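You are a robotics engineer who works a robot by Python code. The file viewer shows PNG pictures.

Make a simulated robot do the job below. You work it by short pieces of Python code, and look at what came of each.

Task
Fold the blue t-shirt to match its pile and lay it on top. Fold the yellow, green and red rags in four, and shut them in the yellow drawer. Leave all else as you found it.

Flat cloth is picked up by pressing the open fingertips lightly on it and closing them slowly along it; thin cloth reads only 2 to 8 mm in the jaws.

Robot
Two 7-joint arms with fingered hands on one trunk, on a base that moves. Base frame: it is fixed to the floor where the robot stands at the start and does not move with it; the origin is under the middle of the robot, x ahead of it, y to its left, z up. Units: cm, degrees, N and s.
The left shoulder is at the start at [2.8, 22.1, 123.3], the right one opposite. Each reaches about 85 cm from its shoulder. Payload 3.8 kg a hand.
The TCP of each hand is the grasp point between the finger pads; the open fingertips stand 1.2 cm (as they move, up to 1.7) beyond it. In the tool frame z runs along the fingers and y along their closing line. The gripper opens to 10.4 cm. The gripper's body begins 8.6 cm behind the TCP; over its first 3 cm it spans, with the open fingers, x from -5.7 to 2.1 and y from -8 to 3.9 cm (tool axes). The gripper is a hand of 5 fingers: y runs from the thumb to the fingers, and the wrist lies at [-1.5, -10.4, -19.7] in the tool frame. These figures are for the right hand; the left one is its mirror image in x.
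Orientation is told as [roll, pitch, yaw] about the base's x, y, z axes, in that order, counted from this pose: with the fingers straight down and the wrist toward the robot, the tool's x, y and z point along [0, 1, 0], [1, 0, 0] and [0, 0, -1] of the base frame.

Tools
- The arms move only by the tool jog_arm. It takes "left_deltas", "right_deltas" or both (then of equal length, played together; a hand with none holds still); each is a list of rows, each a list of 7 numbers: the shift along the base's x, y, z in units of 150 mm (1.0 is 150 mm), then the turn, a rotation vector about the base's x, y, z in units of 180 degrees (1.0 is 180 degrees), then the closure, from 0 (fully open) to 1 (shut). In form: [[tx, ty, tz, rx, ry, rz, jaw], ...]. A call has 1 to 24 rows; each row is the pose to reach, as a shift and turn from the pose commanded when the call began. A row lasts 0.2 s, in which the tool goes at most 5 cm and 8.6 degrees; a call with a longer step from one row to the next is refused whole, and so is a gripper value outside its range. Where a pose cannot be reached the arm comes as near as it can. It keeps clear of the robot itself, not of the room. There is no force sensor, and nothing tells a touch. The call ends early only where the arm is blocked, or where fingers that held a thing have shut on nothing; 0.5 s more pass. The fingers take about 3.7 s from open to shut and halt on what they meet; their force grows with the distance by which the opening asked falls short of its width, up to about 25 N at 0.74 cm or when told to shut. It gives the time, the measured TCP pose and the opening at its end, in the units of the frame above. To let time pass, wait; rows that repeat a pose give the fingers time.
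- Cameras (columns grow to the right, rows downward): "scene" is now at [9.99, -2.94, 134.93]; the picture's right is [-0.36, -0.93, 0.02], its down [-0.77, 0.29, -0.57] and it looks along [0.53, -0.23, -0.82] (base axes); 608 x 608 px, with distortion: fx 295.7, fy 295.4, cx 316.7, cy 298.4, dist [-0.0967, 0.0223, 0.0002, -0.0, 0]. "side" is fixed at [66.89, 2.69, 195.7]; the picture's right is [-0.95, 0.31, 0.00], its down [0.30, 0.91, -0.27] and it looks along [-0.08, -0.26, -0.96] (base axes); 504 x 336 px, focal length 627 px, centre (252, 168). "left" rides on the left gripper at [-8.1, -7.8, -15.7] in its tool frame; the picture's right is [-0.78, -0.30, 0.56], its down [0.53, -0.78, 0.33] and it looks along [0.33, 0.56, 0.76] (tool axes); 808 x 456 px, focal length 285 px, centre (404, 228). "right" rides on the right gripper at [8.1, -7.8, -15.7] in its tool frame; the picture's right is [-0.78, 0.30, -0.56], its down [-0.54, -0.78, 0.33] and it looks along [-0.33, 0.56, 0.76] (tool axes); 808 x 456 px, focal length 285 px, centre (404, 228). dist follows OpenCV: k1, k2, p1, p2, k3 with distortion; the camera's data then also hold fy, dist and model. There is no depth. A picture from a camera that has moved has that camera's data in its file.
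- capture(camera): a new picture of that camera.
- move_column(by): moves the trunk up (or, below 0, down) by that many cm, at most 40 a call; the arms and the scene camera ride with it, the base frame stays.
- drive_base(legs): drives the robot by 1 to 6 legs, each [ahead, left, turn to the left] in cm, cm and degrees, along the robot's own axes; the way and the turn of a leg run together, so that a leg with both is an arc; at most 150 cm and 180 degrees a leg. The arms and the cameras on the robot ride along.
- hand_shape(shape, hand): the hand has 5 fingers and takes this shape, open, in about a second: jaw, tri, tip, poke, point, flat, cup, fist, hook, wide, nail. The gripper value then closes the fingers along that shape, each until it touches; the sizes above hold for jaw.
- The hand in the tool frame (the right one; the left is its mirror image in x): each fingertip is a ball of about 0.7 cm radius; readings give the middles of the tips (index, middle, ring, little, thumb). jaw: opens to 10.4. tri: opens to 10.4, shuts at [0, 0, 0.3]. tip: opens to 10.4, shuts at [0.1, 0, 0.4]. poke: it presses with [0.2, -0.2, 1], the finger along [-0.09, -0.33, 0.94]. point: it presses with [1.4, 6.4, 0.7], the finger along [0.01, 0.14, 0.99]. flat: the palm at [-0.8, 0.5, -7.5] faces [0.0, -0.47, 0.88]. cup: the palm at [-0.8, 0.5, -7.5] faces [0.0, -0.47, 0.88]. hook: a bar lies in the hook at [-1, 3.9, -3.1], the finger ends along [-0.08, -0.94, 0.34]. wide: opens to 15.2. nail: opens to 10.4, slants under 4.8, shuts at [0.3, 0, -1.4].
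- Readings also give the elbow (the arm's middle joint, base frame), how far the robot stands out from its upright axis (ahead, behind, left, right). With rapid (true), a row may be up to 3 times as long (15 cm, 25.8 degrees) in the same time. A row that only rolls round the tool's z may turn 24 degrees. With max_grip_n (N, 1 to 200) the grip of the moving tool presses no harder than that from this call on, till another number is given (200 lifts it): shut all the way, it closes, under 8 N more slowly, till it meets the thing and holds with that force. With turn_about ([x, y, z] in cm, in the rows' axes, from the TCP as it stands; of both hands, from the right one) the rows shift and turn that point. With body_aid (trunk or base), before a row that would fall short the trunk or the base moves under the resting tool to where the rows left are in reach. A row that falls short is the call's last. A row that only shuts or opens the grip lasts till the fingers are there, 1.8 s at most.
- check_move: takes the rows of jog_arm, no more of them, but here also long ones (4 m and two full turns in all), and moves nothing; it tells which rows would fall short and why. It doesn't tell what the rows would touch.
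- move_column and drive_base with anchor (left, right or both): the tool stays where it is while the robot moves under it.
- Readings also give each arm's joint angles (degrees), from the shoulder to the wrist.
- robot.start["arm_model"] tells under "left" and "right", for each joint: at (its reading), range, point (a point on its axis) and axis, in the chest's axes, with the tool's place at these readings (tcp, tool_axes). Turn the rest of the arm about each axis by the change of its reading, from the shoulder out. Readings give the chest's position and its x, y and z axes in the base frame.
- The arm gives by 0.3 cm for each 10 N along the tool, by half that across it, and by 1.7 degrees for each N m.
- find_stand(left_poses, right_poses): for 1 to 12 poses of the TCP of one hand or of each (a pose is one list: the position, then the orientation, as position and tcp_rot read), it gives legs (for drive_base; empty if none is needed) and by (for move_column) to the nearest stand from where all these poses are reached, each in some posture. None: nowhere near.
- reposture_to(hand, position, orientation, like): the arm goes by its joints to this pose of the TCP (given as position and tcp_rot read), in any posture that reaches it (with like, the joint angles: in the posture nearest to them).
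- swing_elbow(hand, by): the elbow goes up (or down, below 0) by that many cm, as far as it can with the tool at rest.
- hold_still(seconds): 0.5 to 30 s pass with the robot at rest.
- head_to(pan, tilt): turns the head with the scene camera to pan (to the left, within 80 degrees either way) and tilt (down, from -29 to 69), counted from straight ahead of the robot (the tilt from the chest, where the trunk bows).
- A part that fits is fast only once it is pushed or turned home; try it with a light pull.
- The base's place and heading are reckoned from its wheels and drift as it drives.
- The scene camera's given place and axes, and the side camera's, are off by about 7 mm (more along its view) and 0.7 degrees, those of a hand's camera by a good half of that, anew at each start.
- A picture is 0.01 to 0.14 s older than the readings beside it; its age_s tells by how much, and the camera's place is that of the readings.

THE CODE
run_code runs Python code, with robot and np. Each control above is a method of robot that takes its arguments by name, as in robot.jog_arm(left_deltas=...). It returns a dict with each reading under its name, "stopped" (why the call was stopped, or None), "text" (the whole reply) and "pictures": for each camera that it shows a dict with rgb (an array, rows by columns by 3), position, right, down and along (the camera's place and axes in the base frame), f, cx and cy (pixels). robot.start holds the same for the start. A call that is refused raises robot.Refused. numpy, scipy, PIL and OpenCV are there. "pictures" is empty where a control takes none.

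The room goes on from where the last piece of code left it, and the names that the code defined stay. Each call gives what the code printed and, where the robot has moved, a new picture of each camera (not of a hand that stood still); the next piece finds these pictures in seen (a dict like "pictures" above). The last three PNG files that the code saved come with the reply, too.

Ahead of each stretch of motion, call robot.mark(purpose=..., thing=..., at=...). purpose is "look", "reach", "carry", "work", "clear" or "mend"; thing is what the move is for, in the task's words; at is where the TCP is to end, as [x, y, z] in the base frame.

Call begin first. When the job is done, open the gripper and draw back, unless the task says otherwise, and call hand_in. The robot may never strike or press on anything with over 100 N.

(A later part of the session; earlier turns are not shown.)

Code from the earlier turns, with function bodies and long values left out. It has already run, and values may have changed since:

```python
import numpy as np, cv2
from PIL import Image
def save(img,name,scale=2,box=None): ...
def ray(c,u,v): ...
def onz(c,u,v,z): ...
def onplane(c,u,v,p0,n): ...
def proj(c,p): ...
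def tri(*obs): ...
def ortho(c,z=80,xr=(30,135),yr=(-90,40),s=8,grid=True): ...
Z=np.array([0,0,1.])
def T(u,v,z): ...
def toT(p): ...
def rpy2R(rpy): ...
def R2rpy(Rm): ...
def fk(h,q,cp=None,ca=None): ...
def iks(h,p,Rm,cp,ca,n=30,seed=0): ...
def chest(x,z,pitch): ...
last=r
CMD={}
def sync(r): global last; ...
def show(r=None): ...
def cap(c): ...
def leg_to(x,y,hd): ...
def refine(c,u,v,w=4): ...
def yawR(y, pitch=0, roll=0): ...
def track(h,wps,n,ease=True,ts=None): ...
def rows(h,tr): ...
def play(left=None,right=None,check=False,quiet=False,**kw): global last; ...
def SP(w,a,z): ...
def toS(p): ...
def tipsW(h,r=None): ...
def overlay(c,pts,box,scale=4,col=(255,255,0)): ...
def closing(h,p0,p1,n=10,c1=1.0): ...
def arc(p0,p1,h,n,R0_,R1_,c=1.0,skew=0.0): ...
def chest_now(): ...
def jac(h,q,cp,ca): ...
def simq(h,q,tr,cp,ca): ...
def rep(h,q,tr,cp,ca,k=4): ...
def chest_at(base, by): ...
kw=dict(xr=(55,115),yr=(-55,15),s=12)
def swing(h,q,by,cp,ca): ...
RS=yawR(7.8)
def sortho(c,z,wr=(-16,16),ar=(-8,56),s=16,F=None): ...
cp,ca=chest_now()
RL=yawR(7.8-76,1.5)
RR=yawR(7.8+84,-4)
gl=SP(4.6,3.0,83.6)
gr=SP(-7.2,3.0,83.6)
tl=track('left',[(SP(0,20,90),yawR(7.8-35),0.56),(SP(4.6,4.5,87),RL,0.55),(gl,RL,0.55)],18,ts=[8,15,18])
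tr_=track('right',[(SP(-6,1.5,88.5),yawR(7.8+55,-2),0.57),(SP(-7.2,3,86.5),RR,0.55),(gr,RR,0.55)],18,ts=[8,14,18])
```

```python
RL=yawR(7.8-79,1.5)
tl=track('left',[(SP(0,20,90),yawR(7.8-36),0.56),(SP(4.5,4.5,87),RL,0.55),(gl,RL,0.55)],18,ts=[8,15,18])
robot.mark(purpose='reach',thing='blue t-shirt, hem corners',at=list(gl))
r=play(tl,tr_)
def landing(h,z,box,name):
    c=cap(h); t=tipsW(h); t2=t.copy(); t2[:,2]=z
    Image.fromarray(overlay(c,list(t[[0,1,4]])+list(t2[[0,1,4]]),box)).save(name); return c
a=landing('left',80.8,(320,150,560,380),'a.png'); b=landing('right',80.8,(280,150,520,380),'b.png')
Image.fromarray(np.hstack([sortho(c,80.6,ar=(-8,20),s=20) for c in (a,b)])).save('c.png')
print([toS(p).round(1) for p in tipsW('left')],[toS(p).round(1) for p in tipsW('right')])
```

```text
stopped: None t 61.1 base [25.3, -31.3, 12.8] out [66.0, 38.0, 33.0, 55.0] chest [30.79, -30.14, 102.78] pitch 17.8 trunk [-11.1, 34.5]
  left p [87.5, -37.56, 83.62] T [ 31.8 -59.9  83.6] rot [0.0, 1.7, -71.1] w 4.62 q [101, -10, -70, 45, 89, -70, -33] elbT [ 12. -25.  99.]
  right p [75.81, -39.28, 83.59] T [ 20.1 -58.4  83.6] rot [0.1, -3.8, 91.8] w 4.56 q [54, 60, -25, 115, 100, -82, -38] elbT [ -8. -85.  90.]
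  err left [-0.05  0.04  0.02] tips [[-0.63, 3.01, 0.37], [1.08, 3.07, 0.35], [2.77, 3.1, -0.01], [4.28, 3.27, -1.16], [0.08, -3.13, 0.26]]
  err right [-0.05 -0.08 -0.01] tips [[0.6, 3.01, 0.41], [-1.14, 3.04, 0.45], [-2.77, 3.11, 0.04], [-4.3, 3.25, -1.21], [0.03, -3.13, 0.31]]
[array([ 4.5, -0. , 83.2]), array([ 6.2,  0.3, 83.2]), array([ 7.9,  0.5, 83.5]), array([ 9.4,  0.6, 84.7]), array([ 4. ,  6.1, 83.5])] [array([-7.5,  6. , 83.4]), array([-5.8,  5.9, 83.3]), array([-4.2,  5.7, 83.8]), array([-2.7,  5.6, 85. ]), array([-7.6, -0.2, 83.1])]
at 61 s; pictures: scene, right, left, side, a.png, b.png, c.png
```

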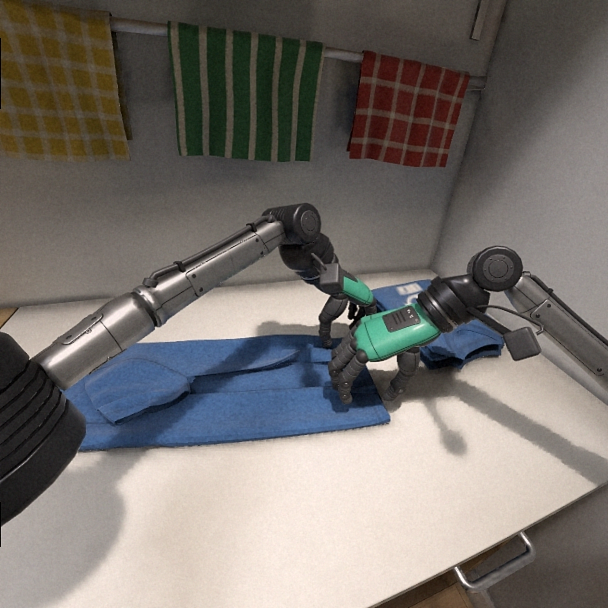

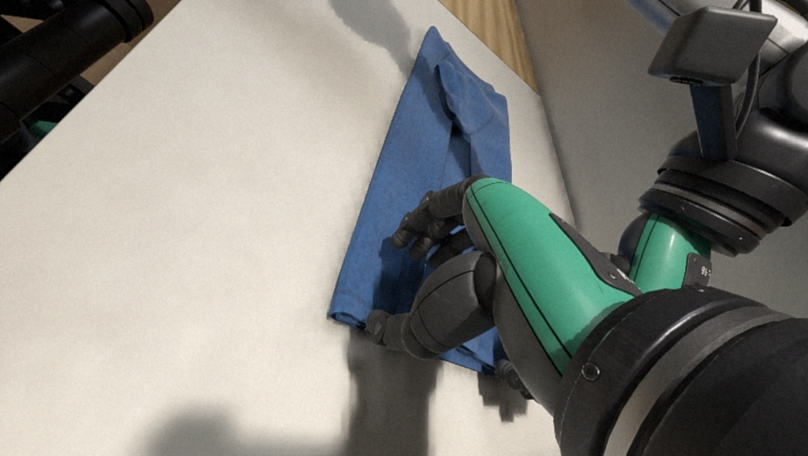

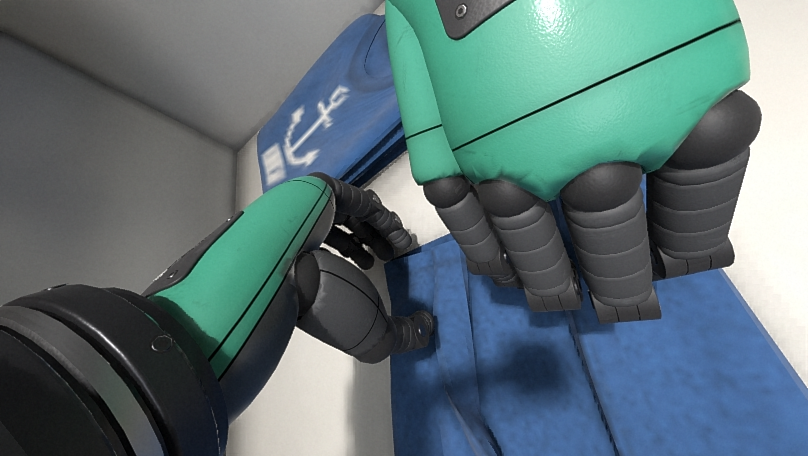

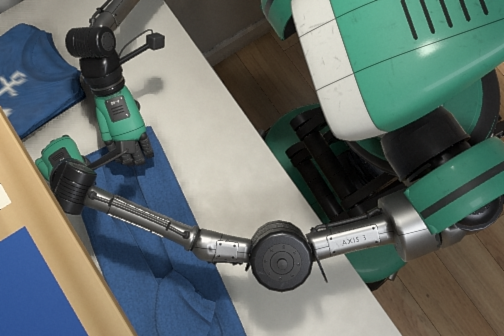

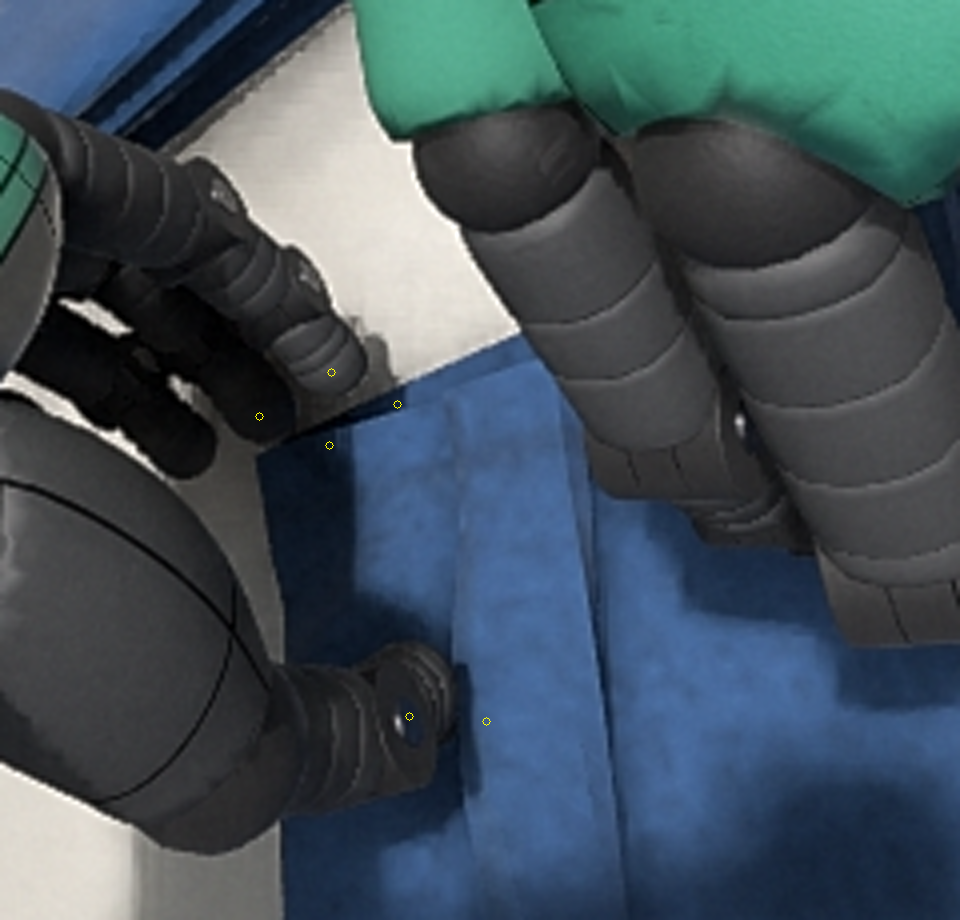

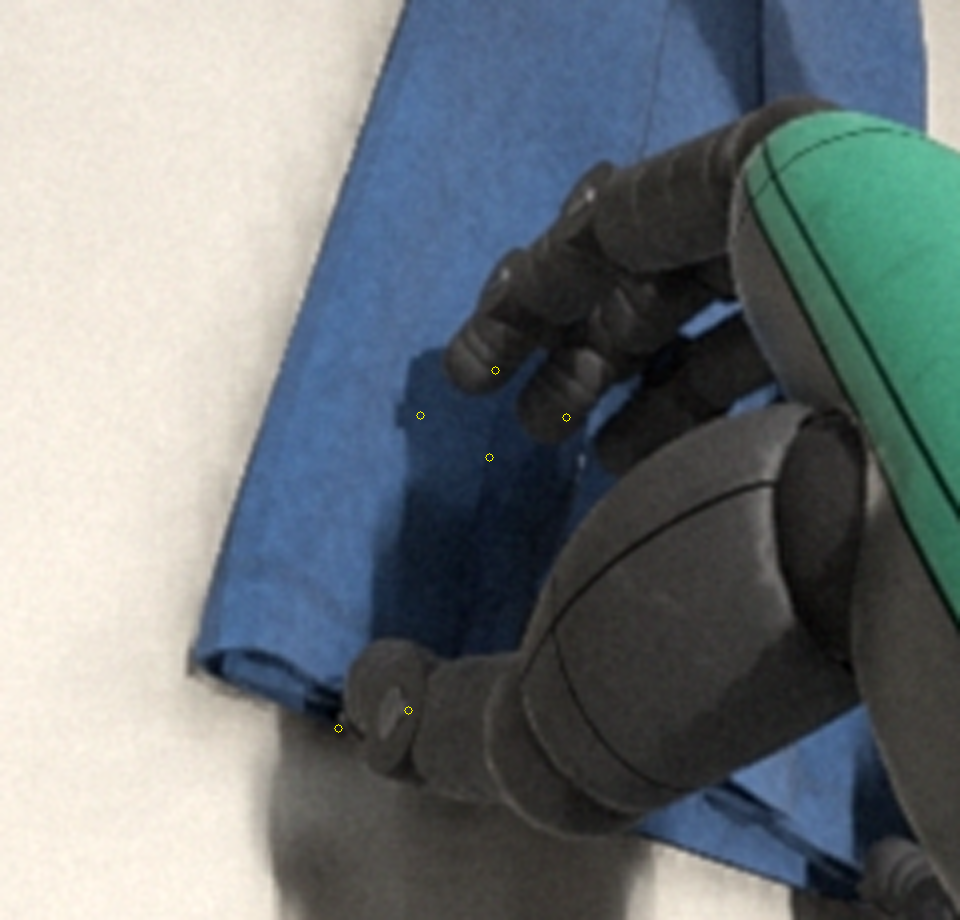

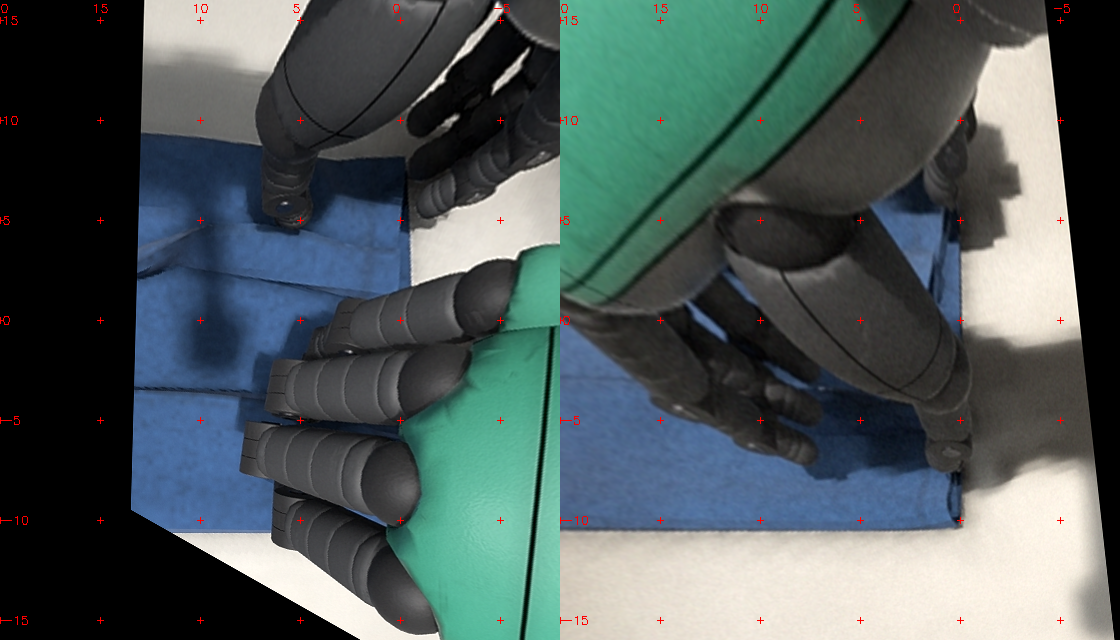

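```python
gl=SP(4.7,2.35,81.15); gr=SP(-7.2,2.85,81.0)
r=play(track('left',[(gl,RL,None)],5),track('right',[(gr,RR,None)],5))
save(cap('left')['rgb'],'a.png',4,(320,150,560,380));save(cap('right')['rgb'],'b.png',4,(280,150,520,380))
print([toS(p).round(2) for p in tipsW('left')],[toS(p).round(2) for p in tipsW('right')])
```

```text
stopped: None t 62.6 base [25.3, -31.3, 12.8] out [66.0, 38.0, 33.0, 55.0] chest [30.7, -30.12, 102.73] pitch 17.7 trunk [-11.1, 34.5]
  left p [87.64, -38.2, 81.48] T [ 31.8 -60.5  81.5] rot [0.2, 1.6, -71.1] w 4.72 q [103, -10, -80, 43, 98, -64, -35] elbT [ 12. -25. 100.]
  right p [75.75, -39.37, 81.31] T [ 20.  -58.4  81.3] rot [0.0, -3.6, 91.8] w 4.62 q [51, 60, -25, 115, 98, -79, -40] elbT [ -9. -85.  90.]
  err left [-0.1   0.03  0.33] tips [[-0.63, 3.01, 0.37], [1.06, 2.95, 0.42], [2.77, 3.1, -0.01], [4.28, 3.27, -1.16], [0.11, -3.18, 0.34]]
  err right [-0.13 -0.02  0.31] tips [[0.6, 3.01, 0.41], [-1.14, 3.04, 0.45], [-2.77, 3.11, 0.04], [-4.3, 3.25, -1.21], [0.03, -3.13, 0.31]]
[array([ 4.57, -0.67, 81.02]), array([ 6.22, -0.28, 80.98]), array([ 7.92, -0.11, 81.41]), array([ 9.44, -0.02, 82.56]), array([ 4.1 ,  5.55, 81.23])] [array([-7.61,  5.93, 81.09]), array([-5.88,  5.78, 81.05]), array([-4.25,  5.65, 81.47]), array([-2.72,  5.55, 82.72]), array([-7.69, -0.23, 80.8 ])]
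at 63 s; pictures: scene, right, left, side, a.png, b.png
```

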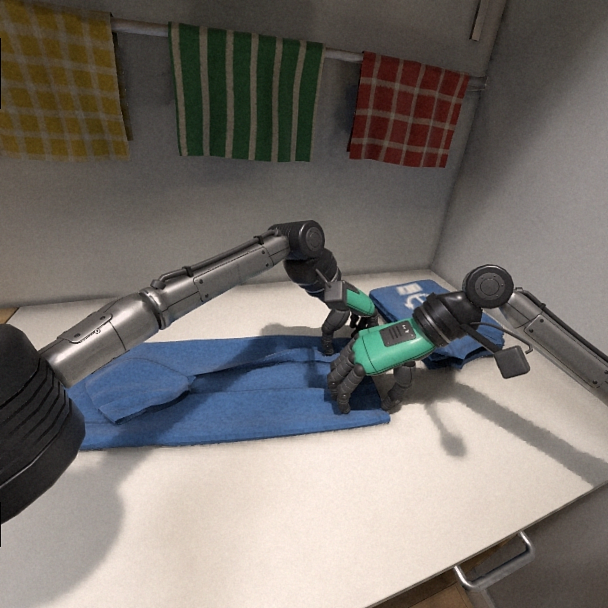

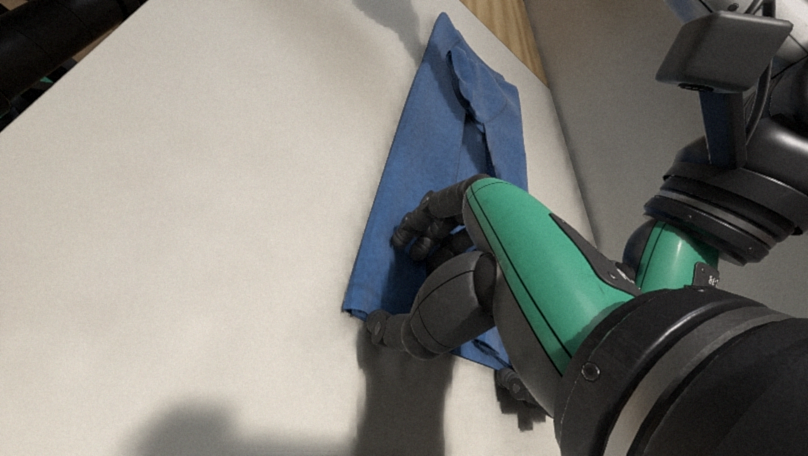

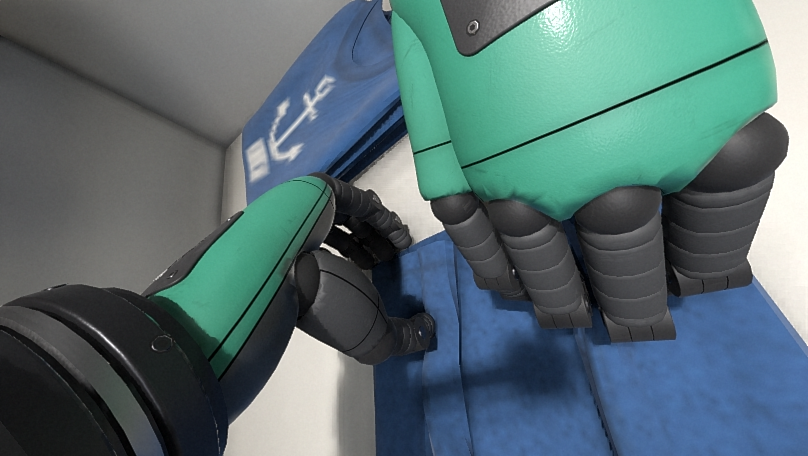

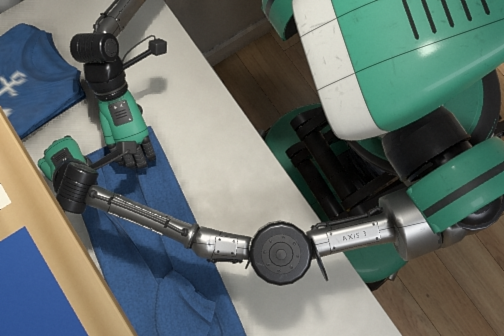

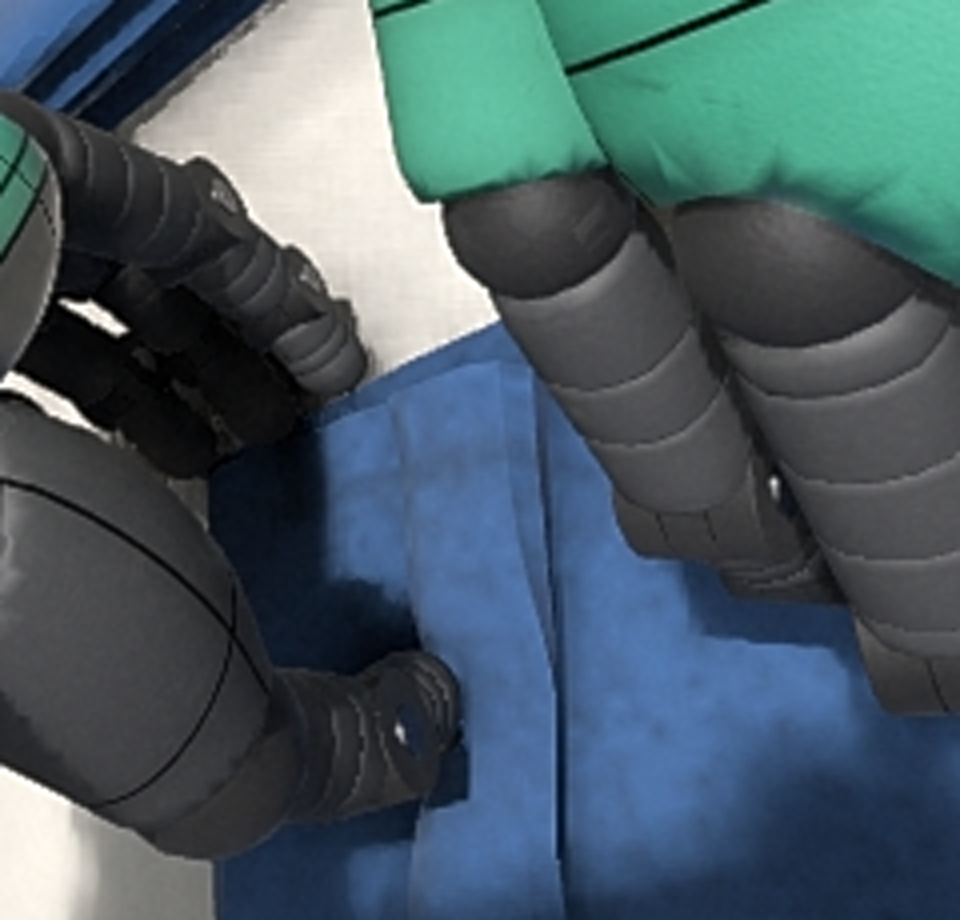

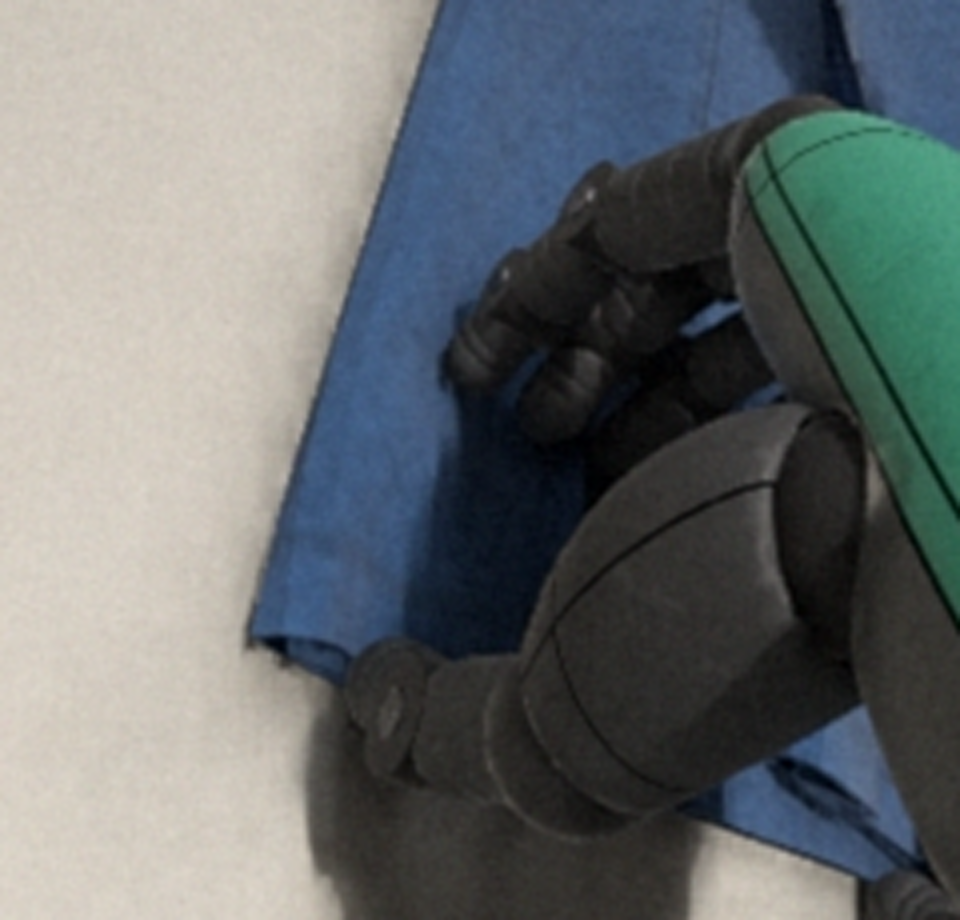

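```python
robot.mark(purpose='work',thing='blue t-shirt: pinch the hem',at=list(gl))
r=play(closing('left',SP(4.7,2.35,81.05),SP(4.4,4.1,80.95),11),closing('right',SP(-7.2,2.85,80.92),SP(-7.1,4.6,80.82),11),max_grip_n=14)
save(cap('left')['rgb'],'a.png',4,(320,150,560,380));save(cap('right')['rgb'],'b.png',4,(280,150,520,380))
Image.fromarray(np.vstack([sortho(cap(c),80.7) for c in ('scene','side','right')])).save('c.png')
```

```text
stopped: None t 65.5 base [25.3, -31.3, 12.8] out [66.0, 38.0, 33.0, 54.0] chest [30.7, -30.16, 102.72] pitch 17.7 trunk [-11.1, 34.5]
  left p [87.04, -36.67, 81.41] T [ 31.6 -58.9  81.4] rot [0.1, 1.4, -71.1] w 1.4 q [104, -5, -83, 50, 101, -62, -33] elbT [ 13. -23. 100.]
  right p [75.71, -37.72, 81.15] T [ 20.4 -56.8  81.2] rot [-0.2, -4.1, 91.8] w 1.38 q [52, 58, -27, 115, 96, -79, -38] elbT [ -8. -84.  89.]
  err left [-0.16 -0.13  0.46] tips [[-0.59, 1.43, 0.34], [1.15, 1.38, 0.33], [2.74, 0.96, 0.04], [4.23, 1.06, -1.09], [0.02, -0.66, 0.02]]
  err right [-0.03 -0.11  0.33] tips [[0.55, 1.34, 0.32], [-1.15, 1.18, 0.32], [-2.83, 1.0, 0.08], [-4.26, 1.09, -1.21], [0.17, -0.71, 0.12]]
at 67 s; pictures: scene, right, left, side, a.png, b.png, c.png
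```

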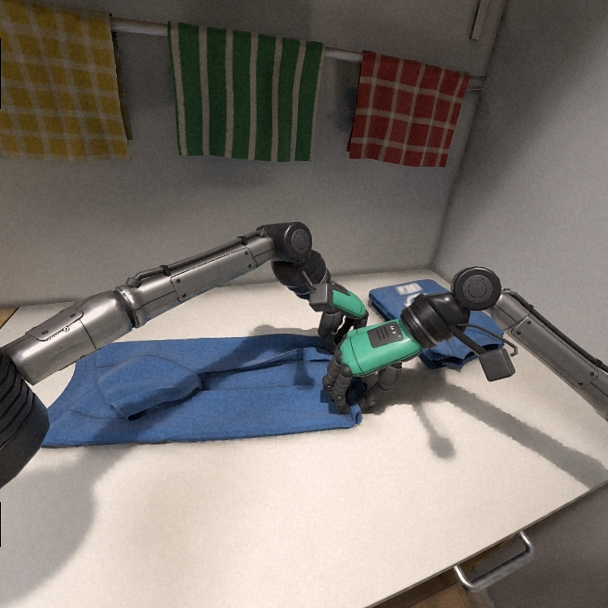

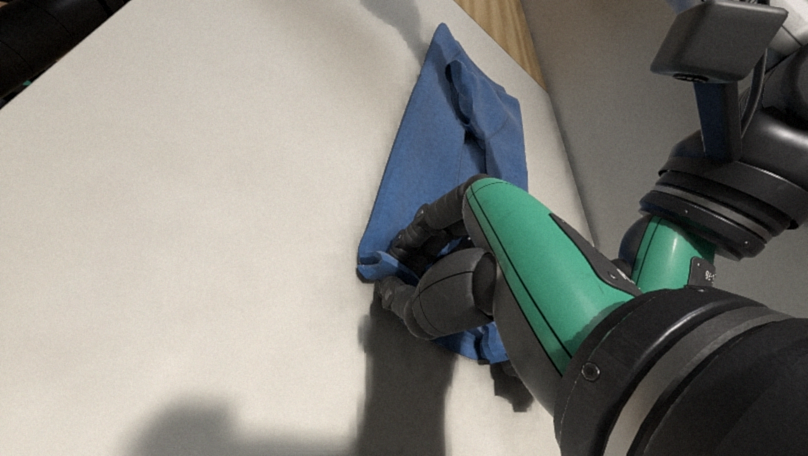

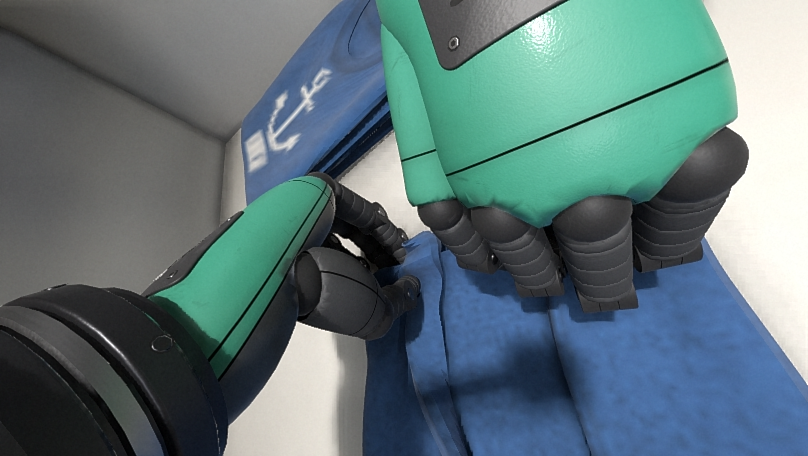

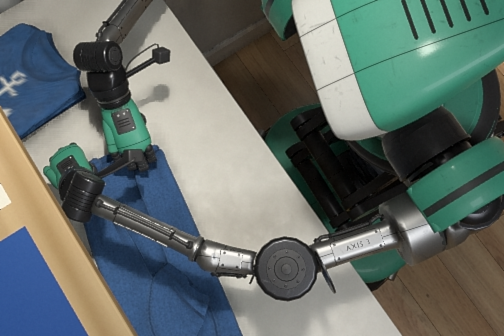

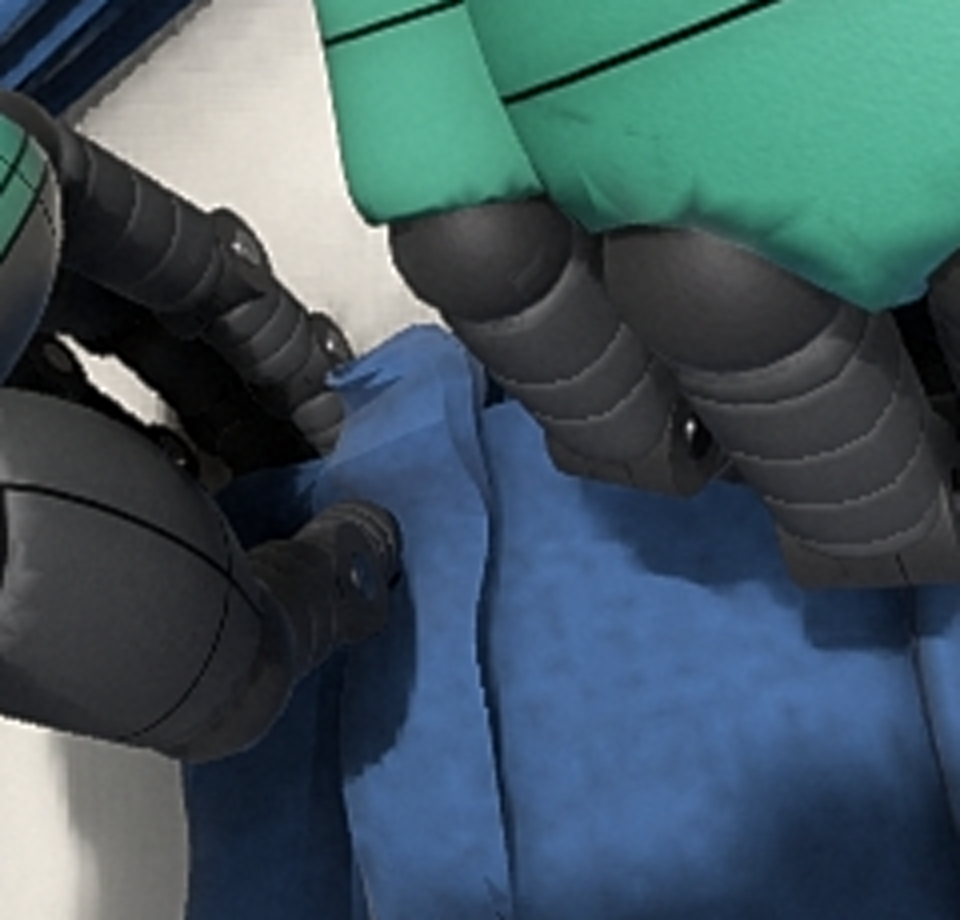

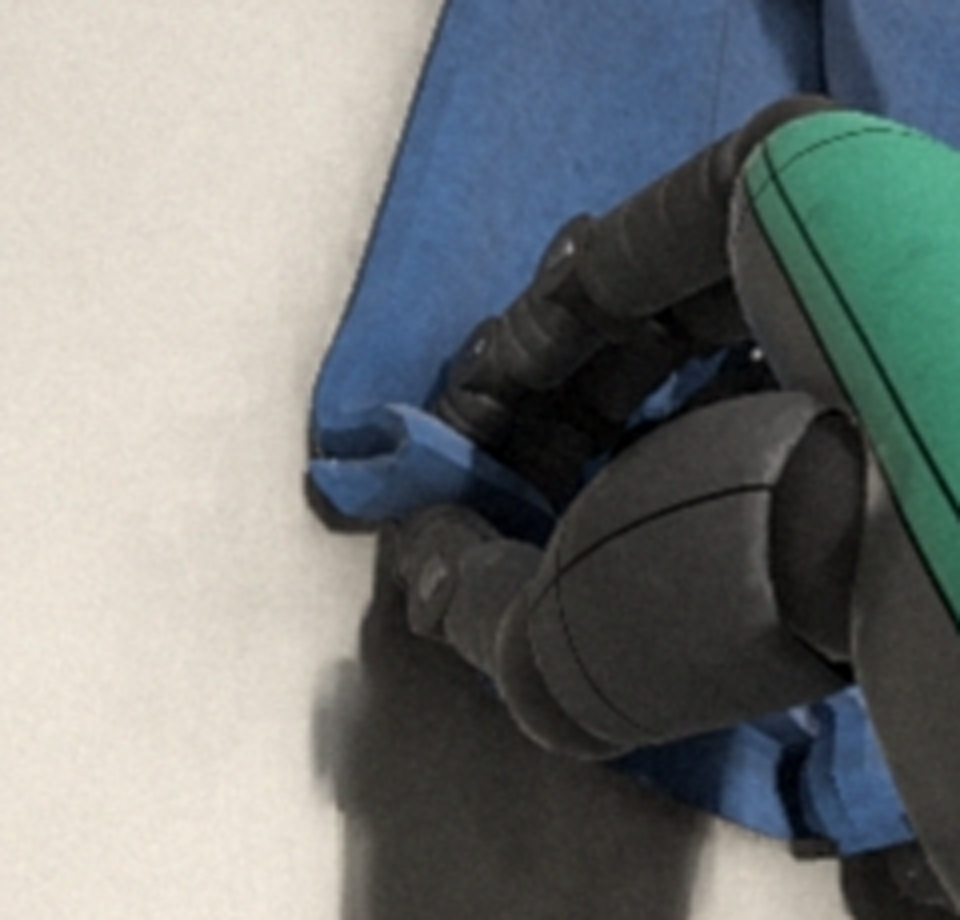

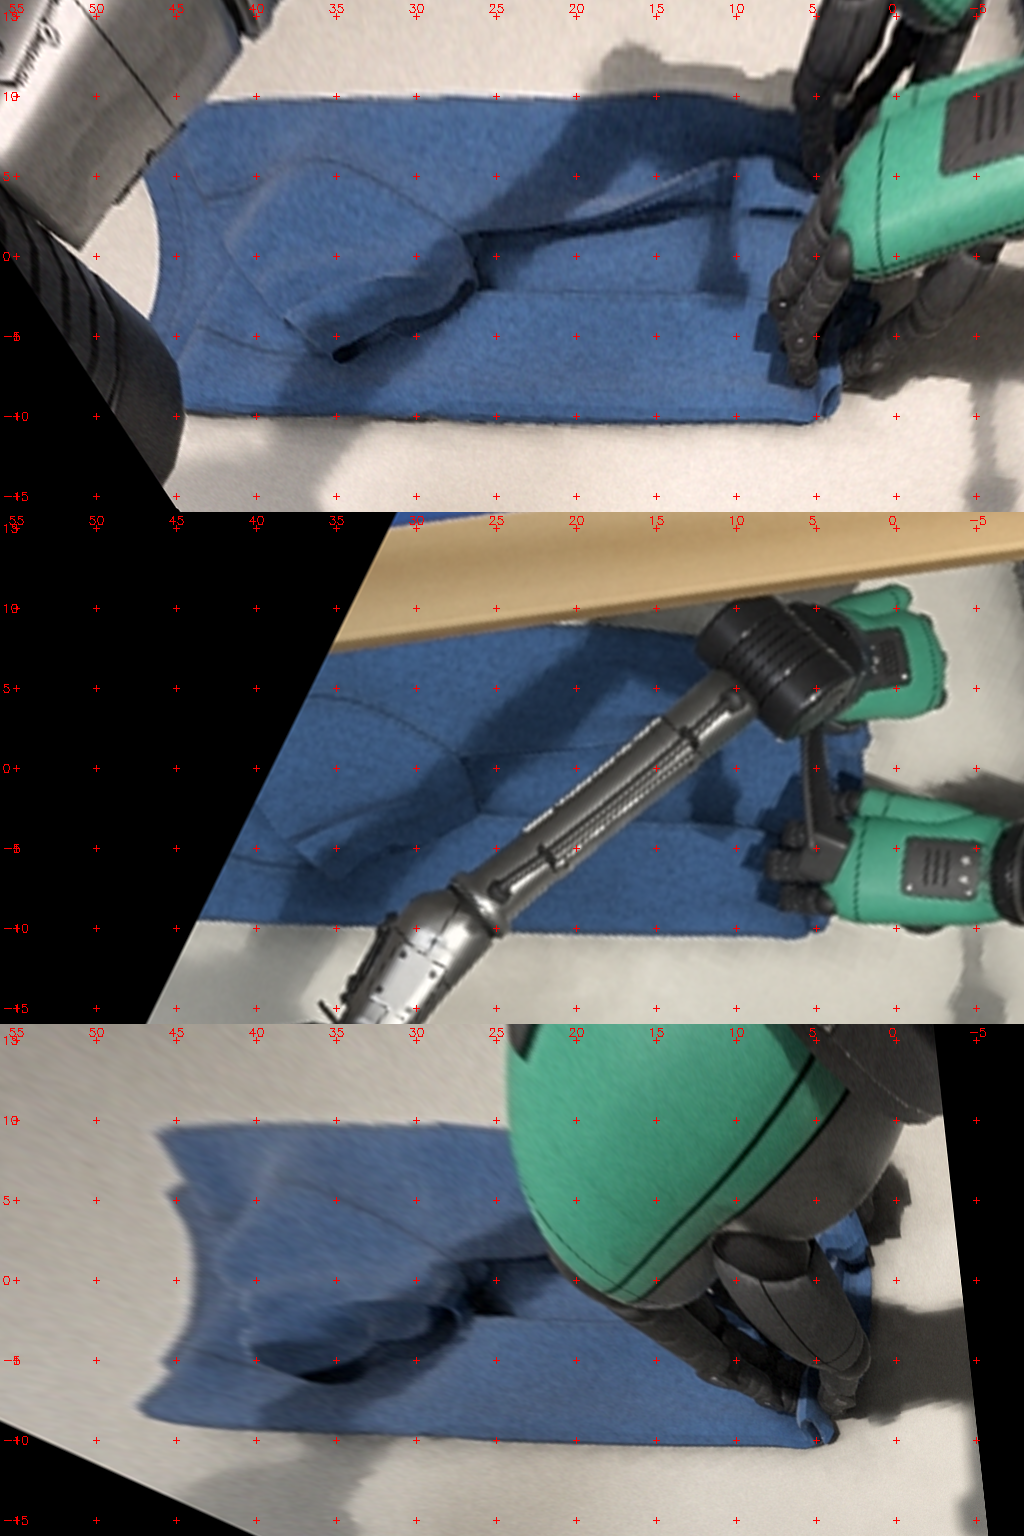

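```python
pl=SP(5.2,42.0,84.5); pr=SP(-6.5,40.8,84.5)
RL2=yawR(7.8-79,0); RR2=yawR(7.8+84,0)
tl=arc(CMD['left'][0],pl,13.5,24,CMD['left'][1],RL2); tr_=arc(CMD['right'][0],pr,13.5,24,CMD['right'][1],RR2)
cp,ca=chest_now(); rep('left',last['left_joint angles'],tl,cp,ca,8); rep('right',last['right_joint angles'],tr_,cp,ca,8)
play(tl,tr_,check=True)
robot.mark(purpose='work',thing='blue t-shirt: fold it in half',at=list(pl))
r=play(tl,tr_)
Image.fromarray(np.vstack([sortho(cap(c),81.5,ar=(5,60)) for c in ('scene','side','right')])).save('c.png')
```

```text
left 0 [104, -5, -82, 50, 101, -63, -33] elbT [ 13. -23. 100.] wrT [ 33. -49. 102.] res 0.0
   left 8 [113, 12, -76, 61, 107, -76, -33] elbT [ 13. -14. 105.] wrT [ 35. -38. 114.] res 0.0
   left 16 [109, 35, -71, 68, 112, -85, -49] elbT [ 10.  -2. 103.] wrT [ 38. -18. 113.] res 0.0
   left 23 [100, 43, -72, 68, 112, -81, -60] elbT [ 8.  1. 99.] wrT [ 39. -11. 104.] res 0.0
   right 0 [54, 57, -28, 115, 96, -80, -37] elbT [ -7. -84.  89.] wrT [ 19. -68. 101.] res 0.0
   right 8 [81, 37, -37, 109, 92, -92, -16] elbT [  4. -77.  93.] wrT [ 21. -58. 113.] res 0.0
   right 16 [94, 8, -54, 88, 78, -85, -8] elbT [ 10. -63.  96.] wrT [ 24. -38. 113.] res 0.0
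   right 23 [88, 0, -62, 79, 70, -75, -10] elbT [ 10. -59.  93.] wrT [ 25. -31. 104.] res 0.0
every row is in reach
left fingertips at the last pose, as now bent (base frame): [[82.7, -0.4, 84.2], [84.2, 0.3, 84.2], [85.7, 1.2, 84.4], [87.2, 1.5, 85.7], [82.5, 1.7, 84.5]]
right fingertips at the last pose, as now bent (base frame): [[70.7, -0.4, 84.2], [72.4, -0.5, 84.2], [74.0, -0.6, 84.5], [75.6, -0.5, 85.7], [71.2, -2.4, 84.4]]
stopped: None t 75.0 base [25.3, -31.3, 12.8] out [70.0, 38.0, 47.0, 35.0] chest [30.8, -30.08, 102.77] pitch 17.8 trunk [-11.1, 34.5]
  left p [82.74, 1.15, 84.5] T [ 37.8 -21.3  84.5] rot [0.0, -0.2, -71.1] w 1.3 q [101, 44, -74, 68, 113, -80, -60] elbT [  8.   1. 100.]
  right p [71.38, -1.64, 84.46] T [ 26.1 -20.9  84.5] rot [0.0, 0.2, 92.1] w 0.86 q [88, 0, -62, 79, 70, -76, -10] elbT [ 10. -58.  93.]
  err left [-0.11  0.03  0.  ] tips [[-0.57, 1.36, 0.27], [1.0, 1.31, 0.31], [2.76, 0.76, 0.08], [4.19, 0.96, -1.15], [-0.15, -0.53, 0.06]]
  err right [-0.04  0.02 -0.04] tips [[0.64, 1.29, 0.34], [-1.14, 1.05, 0.27], [-2.74, 0.73, 0.09], [-4.22, 0.76, -1.24], [0.2, -0.82, 0.13]]
at 76 s; pictures: scene, right, left, side, c.png
```

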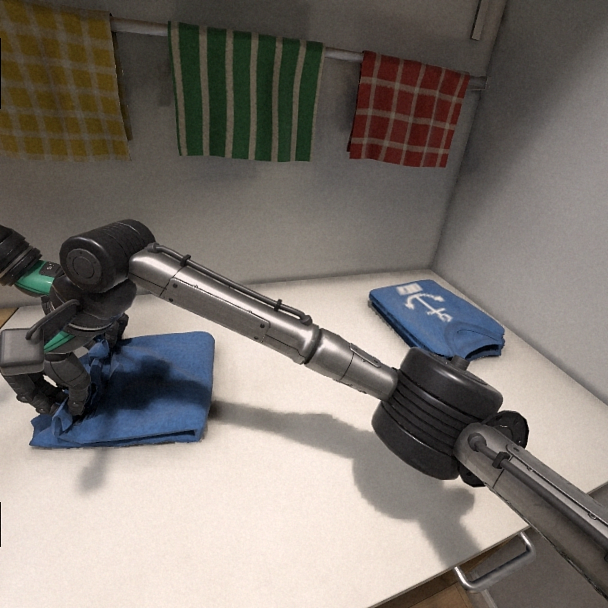

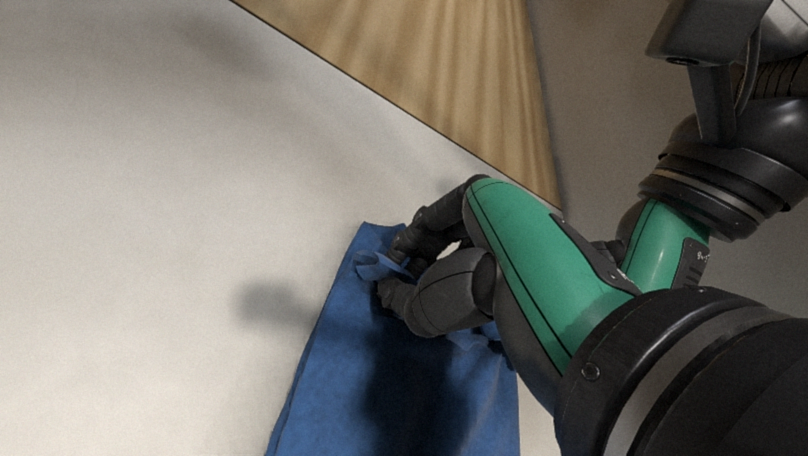

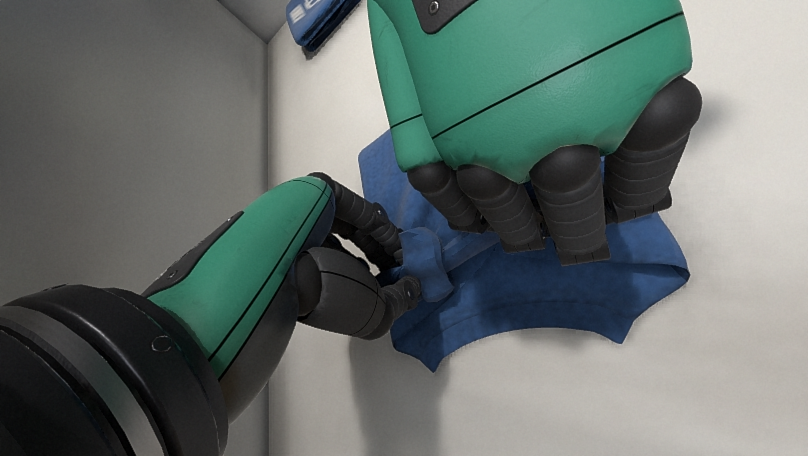

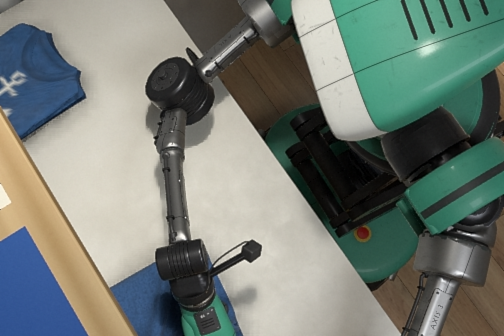

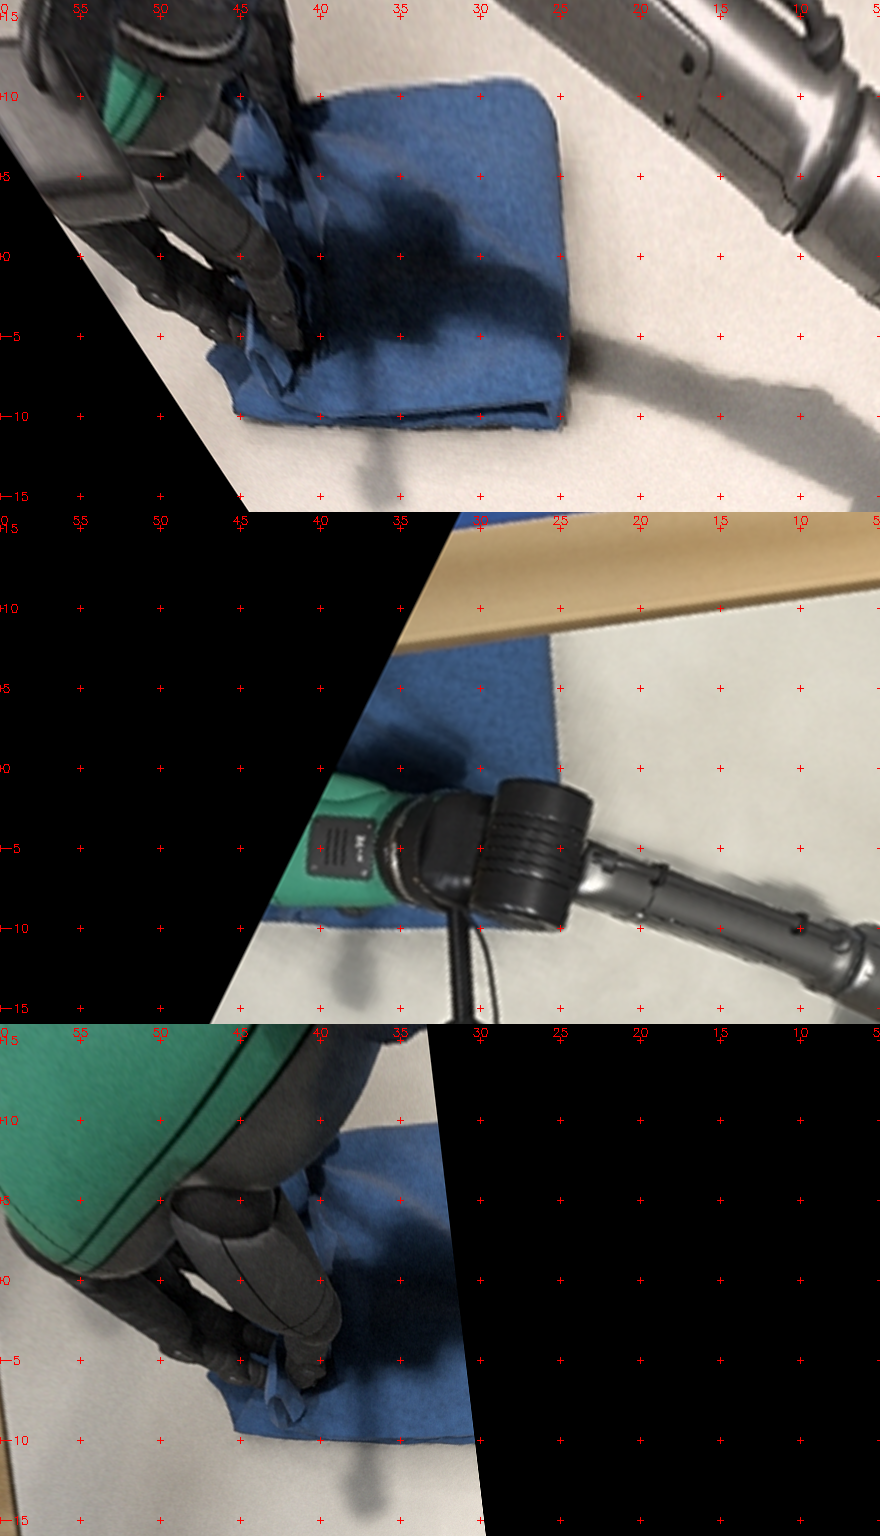

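```python
pl=SP(5.2,39.9,84.3); pr=SP(-6.5,38.9,84.3)
r=play(track('left',[(SP(5.2,41.2,85.0),RL2,None),(pl,RL2,None)],5),track('right',[(SP(-6.5,40.0,85.0),RR2,None),(pr,RR2,None)],5))
Image.fromarray(np.vstack([sortho(cap(c),81.5,ar=(5,60)) for c in ('scene','side','left')])).save('c.png')
```

```text
stopped: None t 79.3 base [25.3, -31.3, 12.8] out [70.0, 38.0, 47.0, 35.0] chest [30.78, -30.12, 102.81] pitch 17.7 trunk [-11.1, 34.5]
  left p [83.06, -0.92, 84.36] T [ 37.5 -23.4  84.4] rot [0.0, -0.1, -71.1] w 1.3 q [102, 42, -75, 70, 113, -78, -58] elbT [  9.   1. 100.]
  right p [71.6, -3.55, 84.3] T [ 25.8 -22.8  84.3] rot [0.0, 0.1, 92.0] w 0.86 q [87, 3, -61, 83, 70, -76, -10] elbT [ 10. -60.  93.]
  err left [-0.08  0.04  0.06] tips [[-0.57, 1.36, 0.27], [1.0, 1.31, 0.31], [2.76, 0.76, 0.08], [4.19, 0.96, -1.15], [-0.15, -0.53, 0.06]]
  err right [-0.08 -0.01  0.  ] tips [[0.64, 1.29, 0.34], [-1.14, 1.05, 0.27], [-2.74, 0.73, 0.09], [-4.22, 0.76, -1.24], [0.2, -0.82, 0.13]]
at 80 s; pictures: scene, right, left, side, c.png
```

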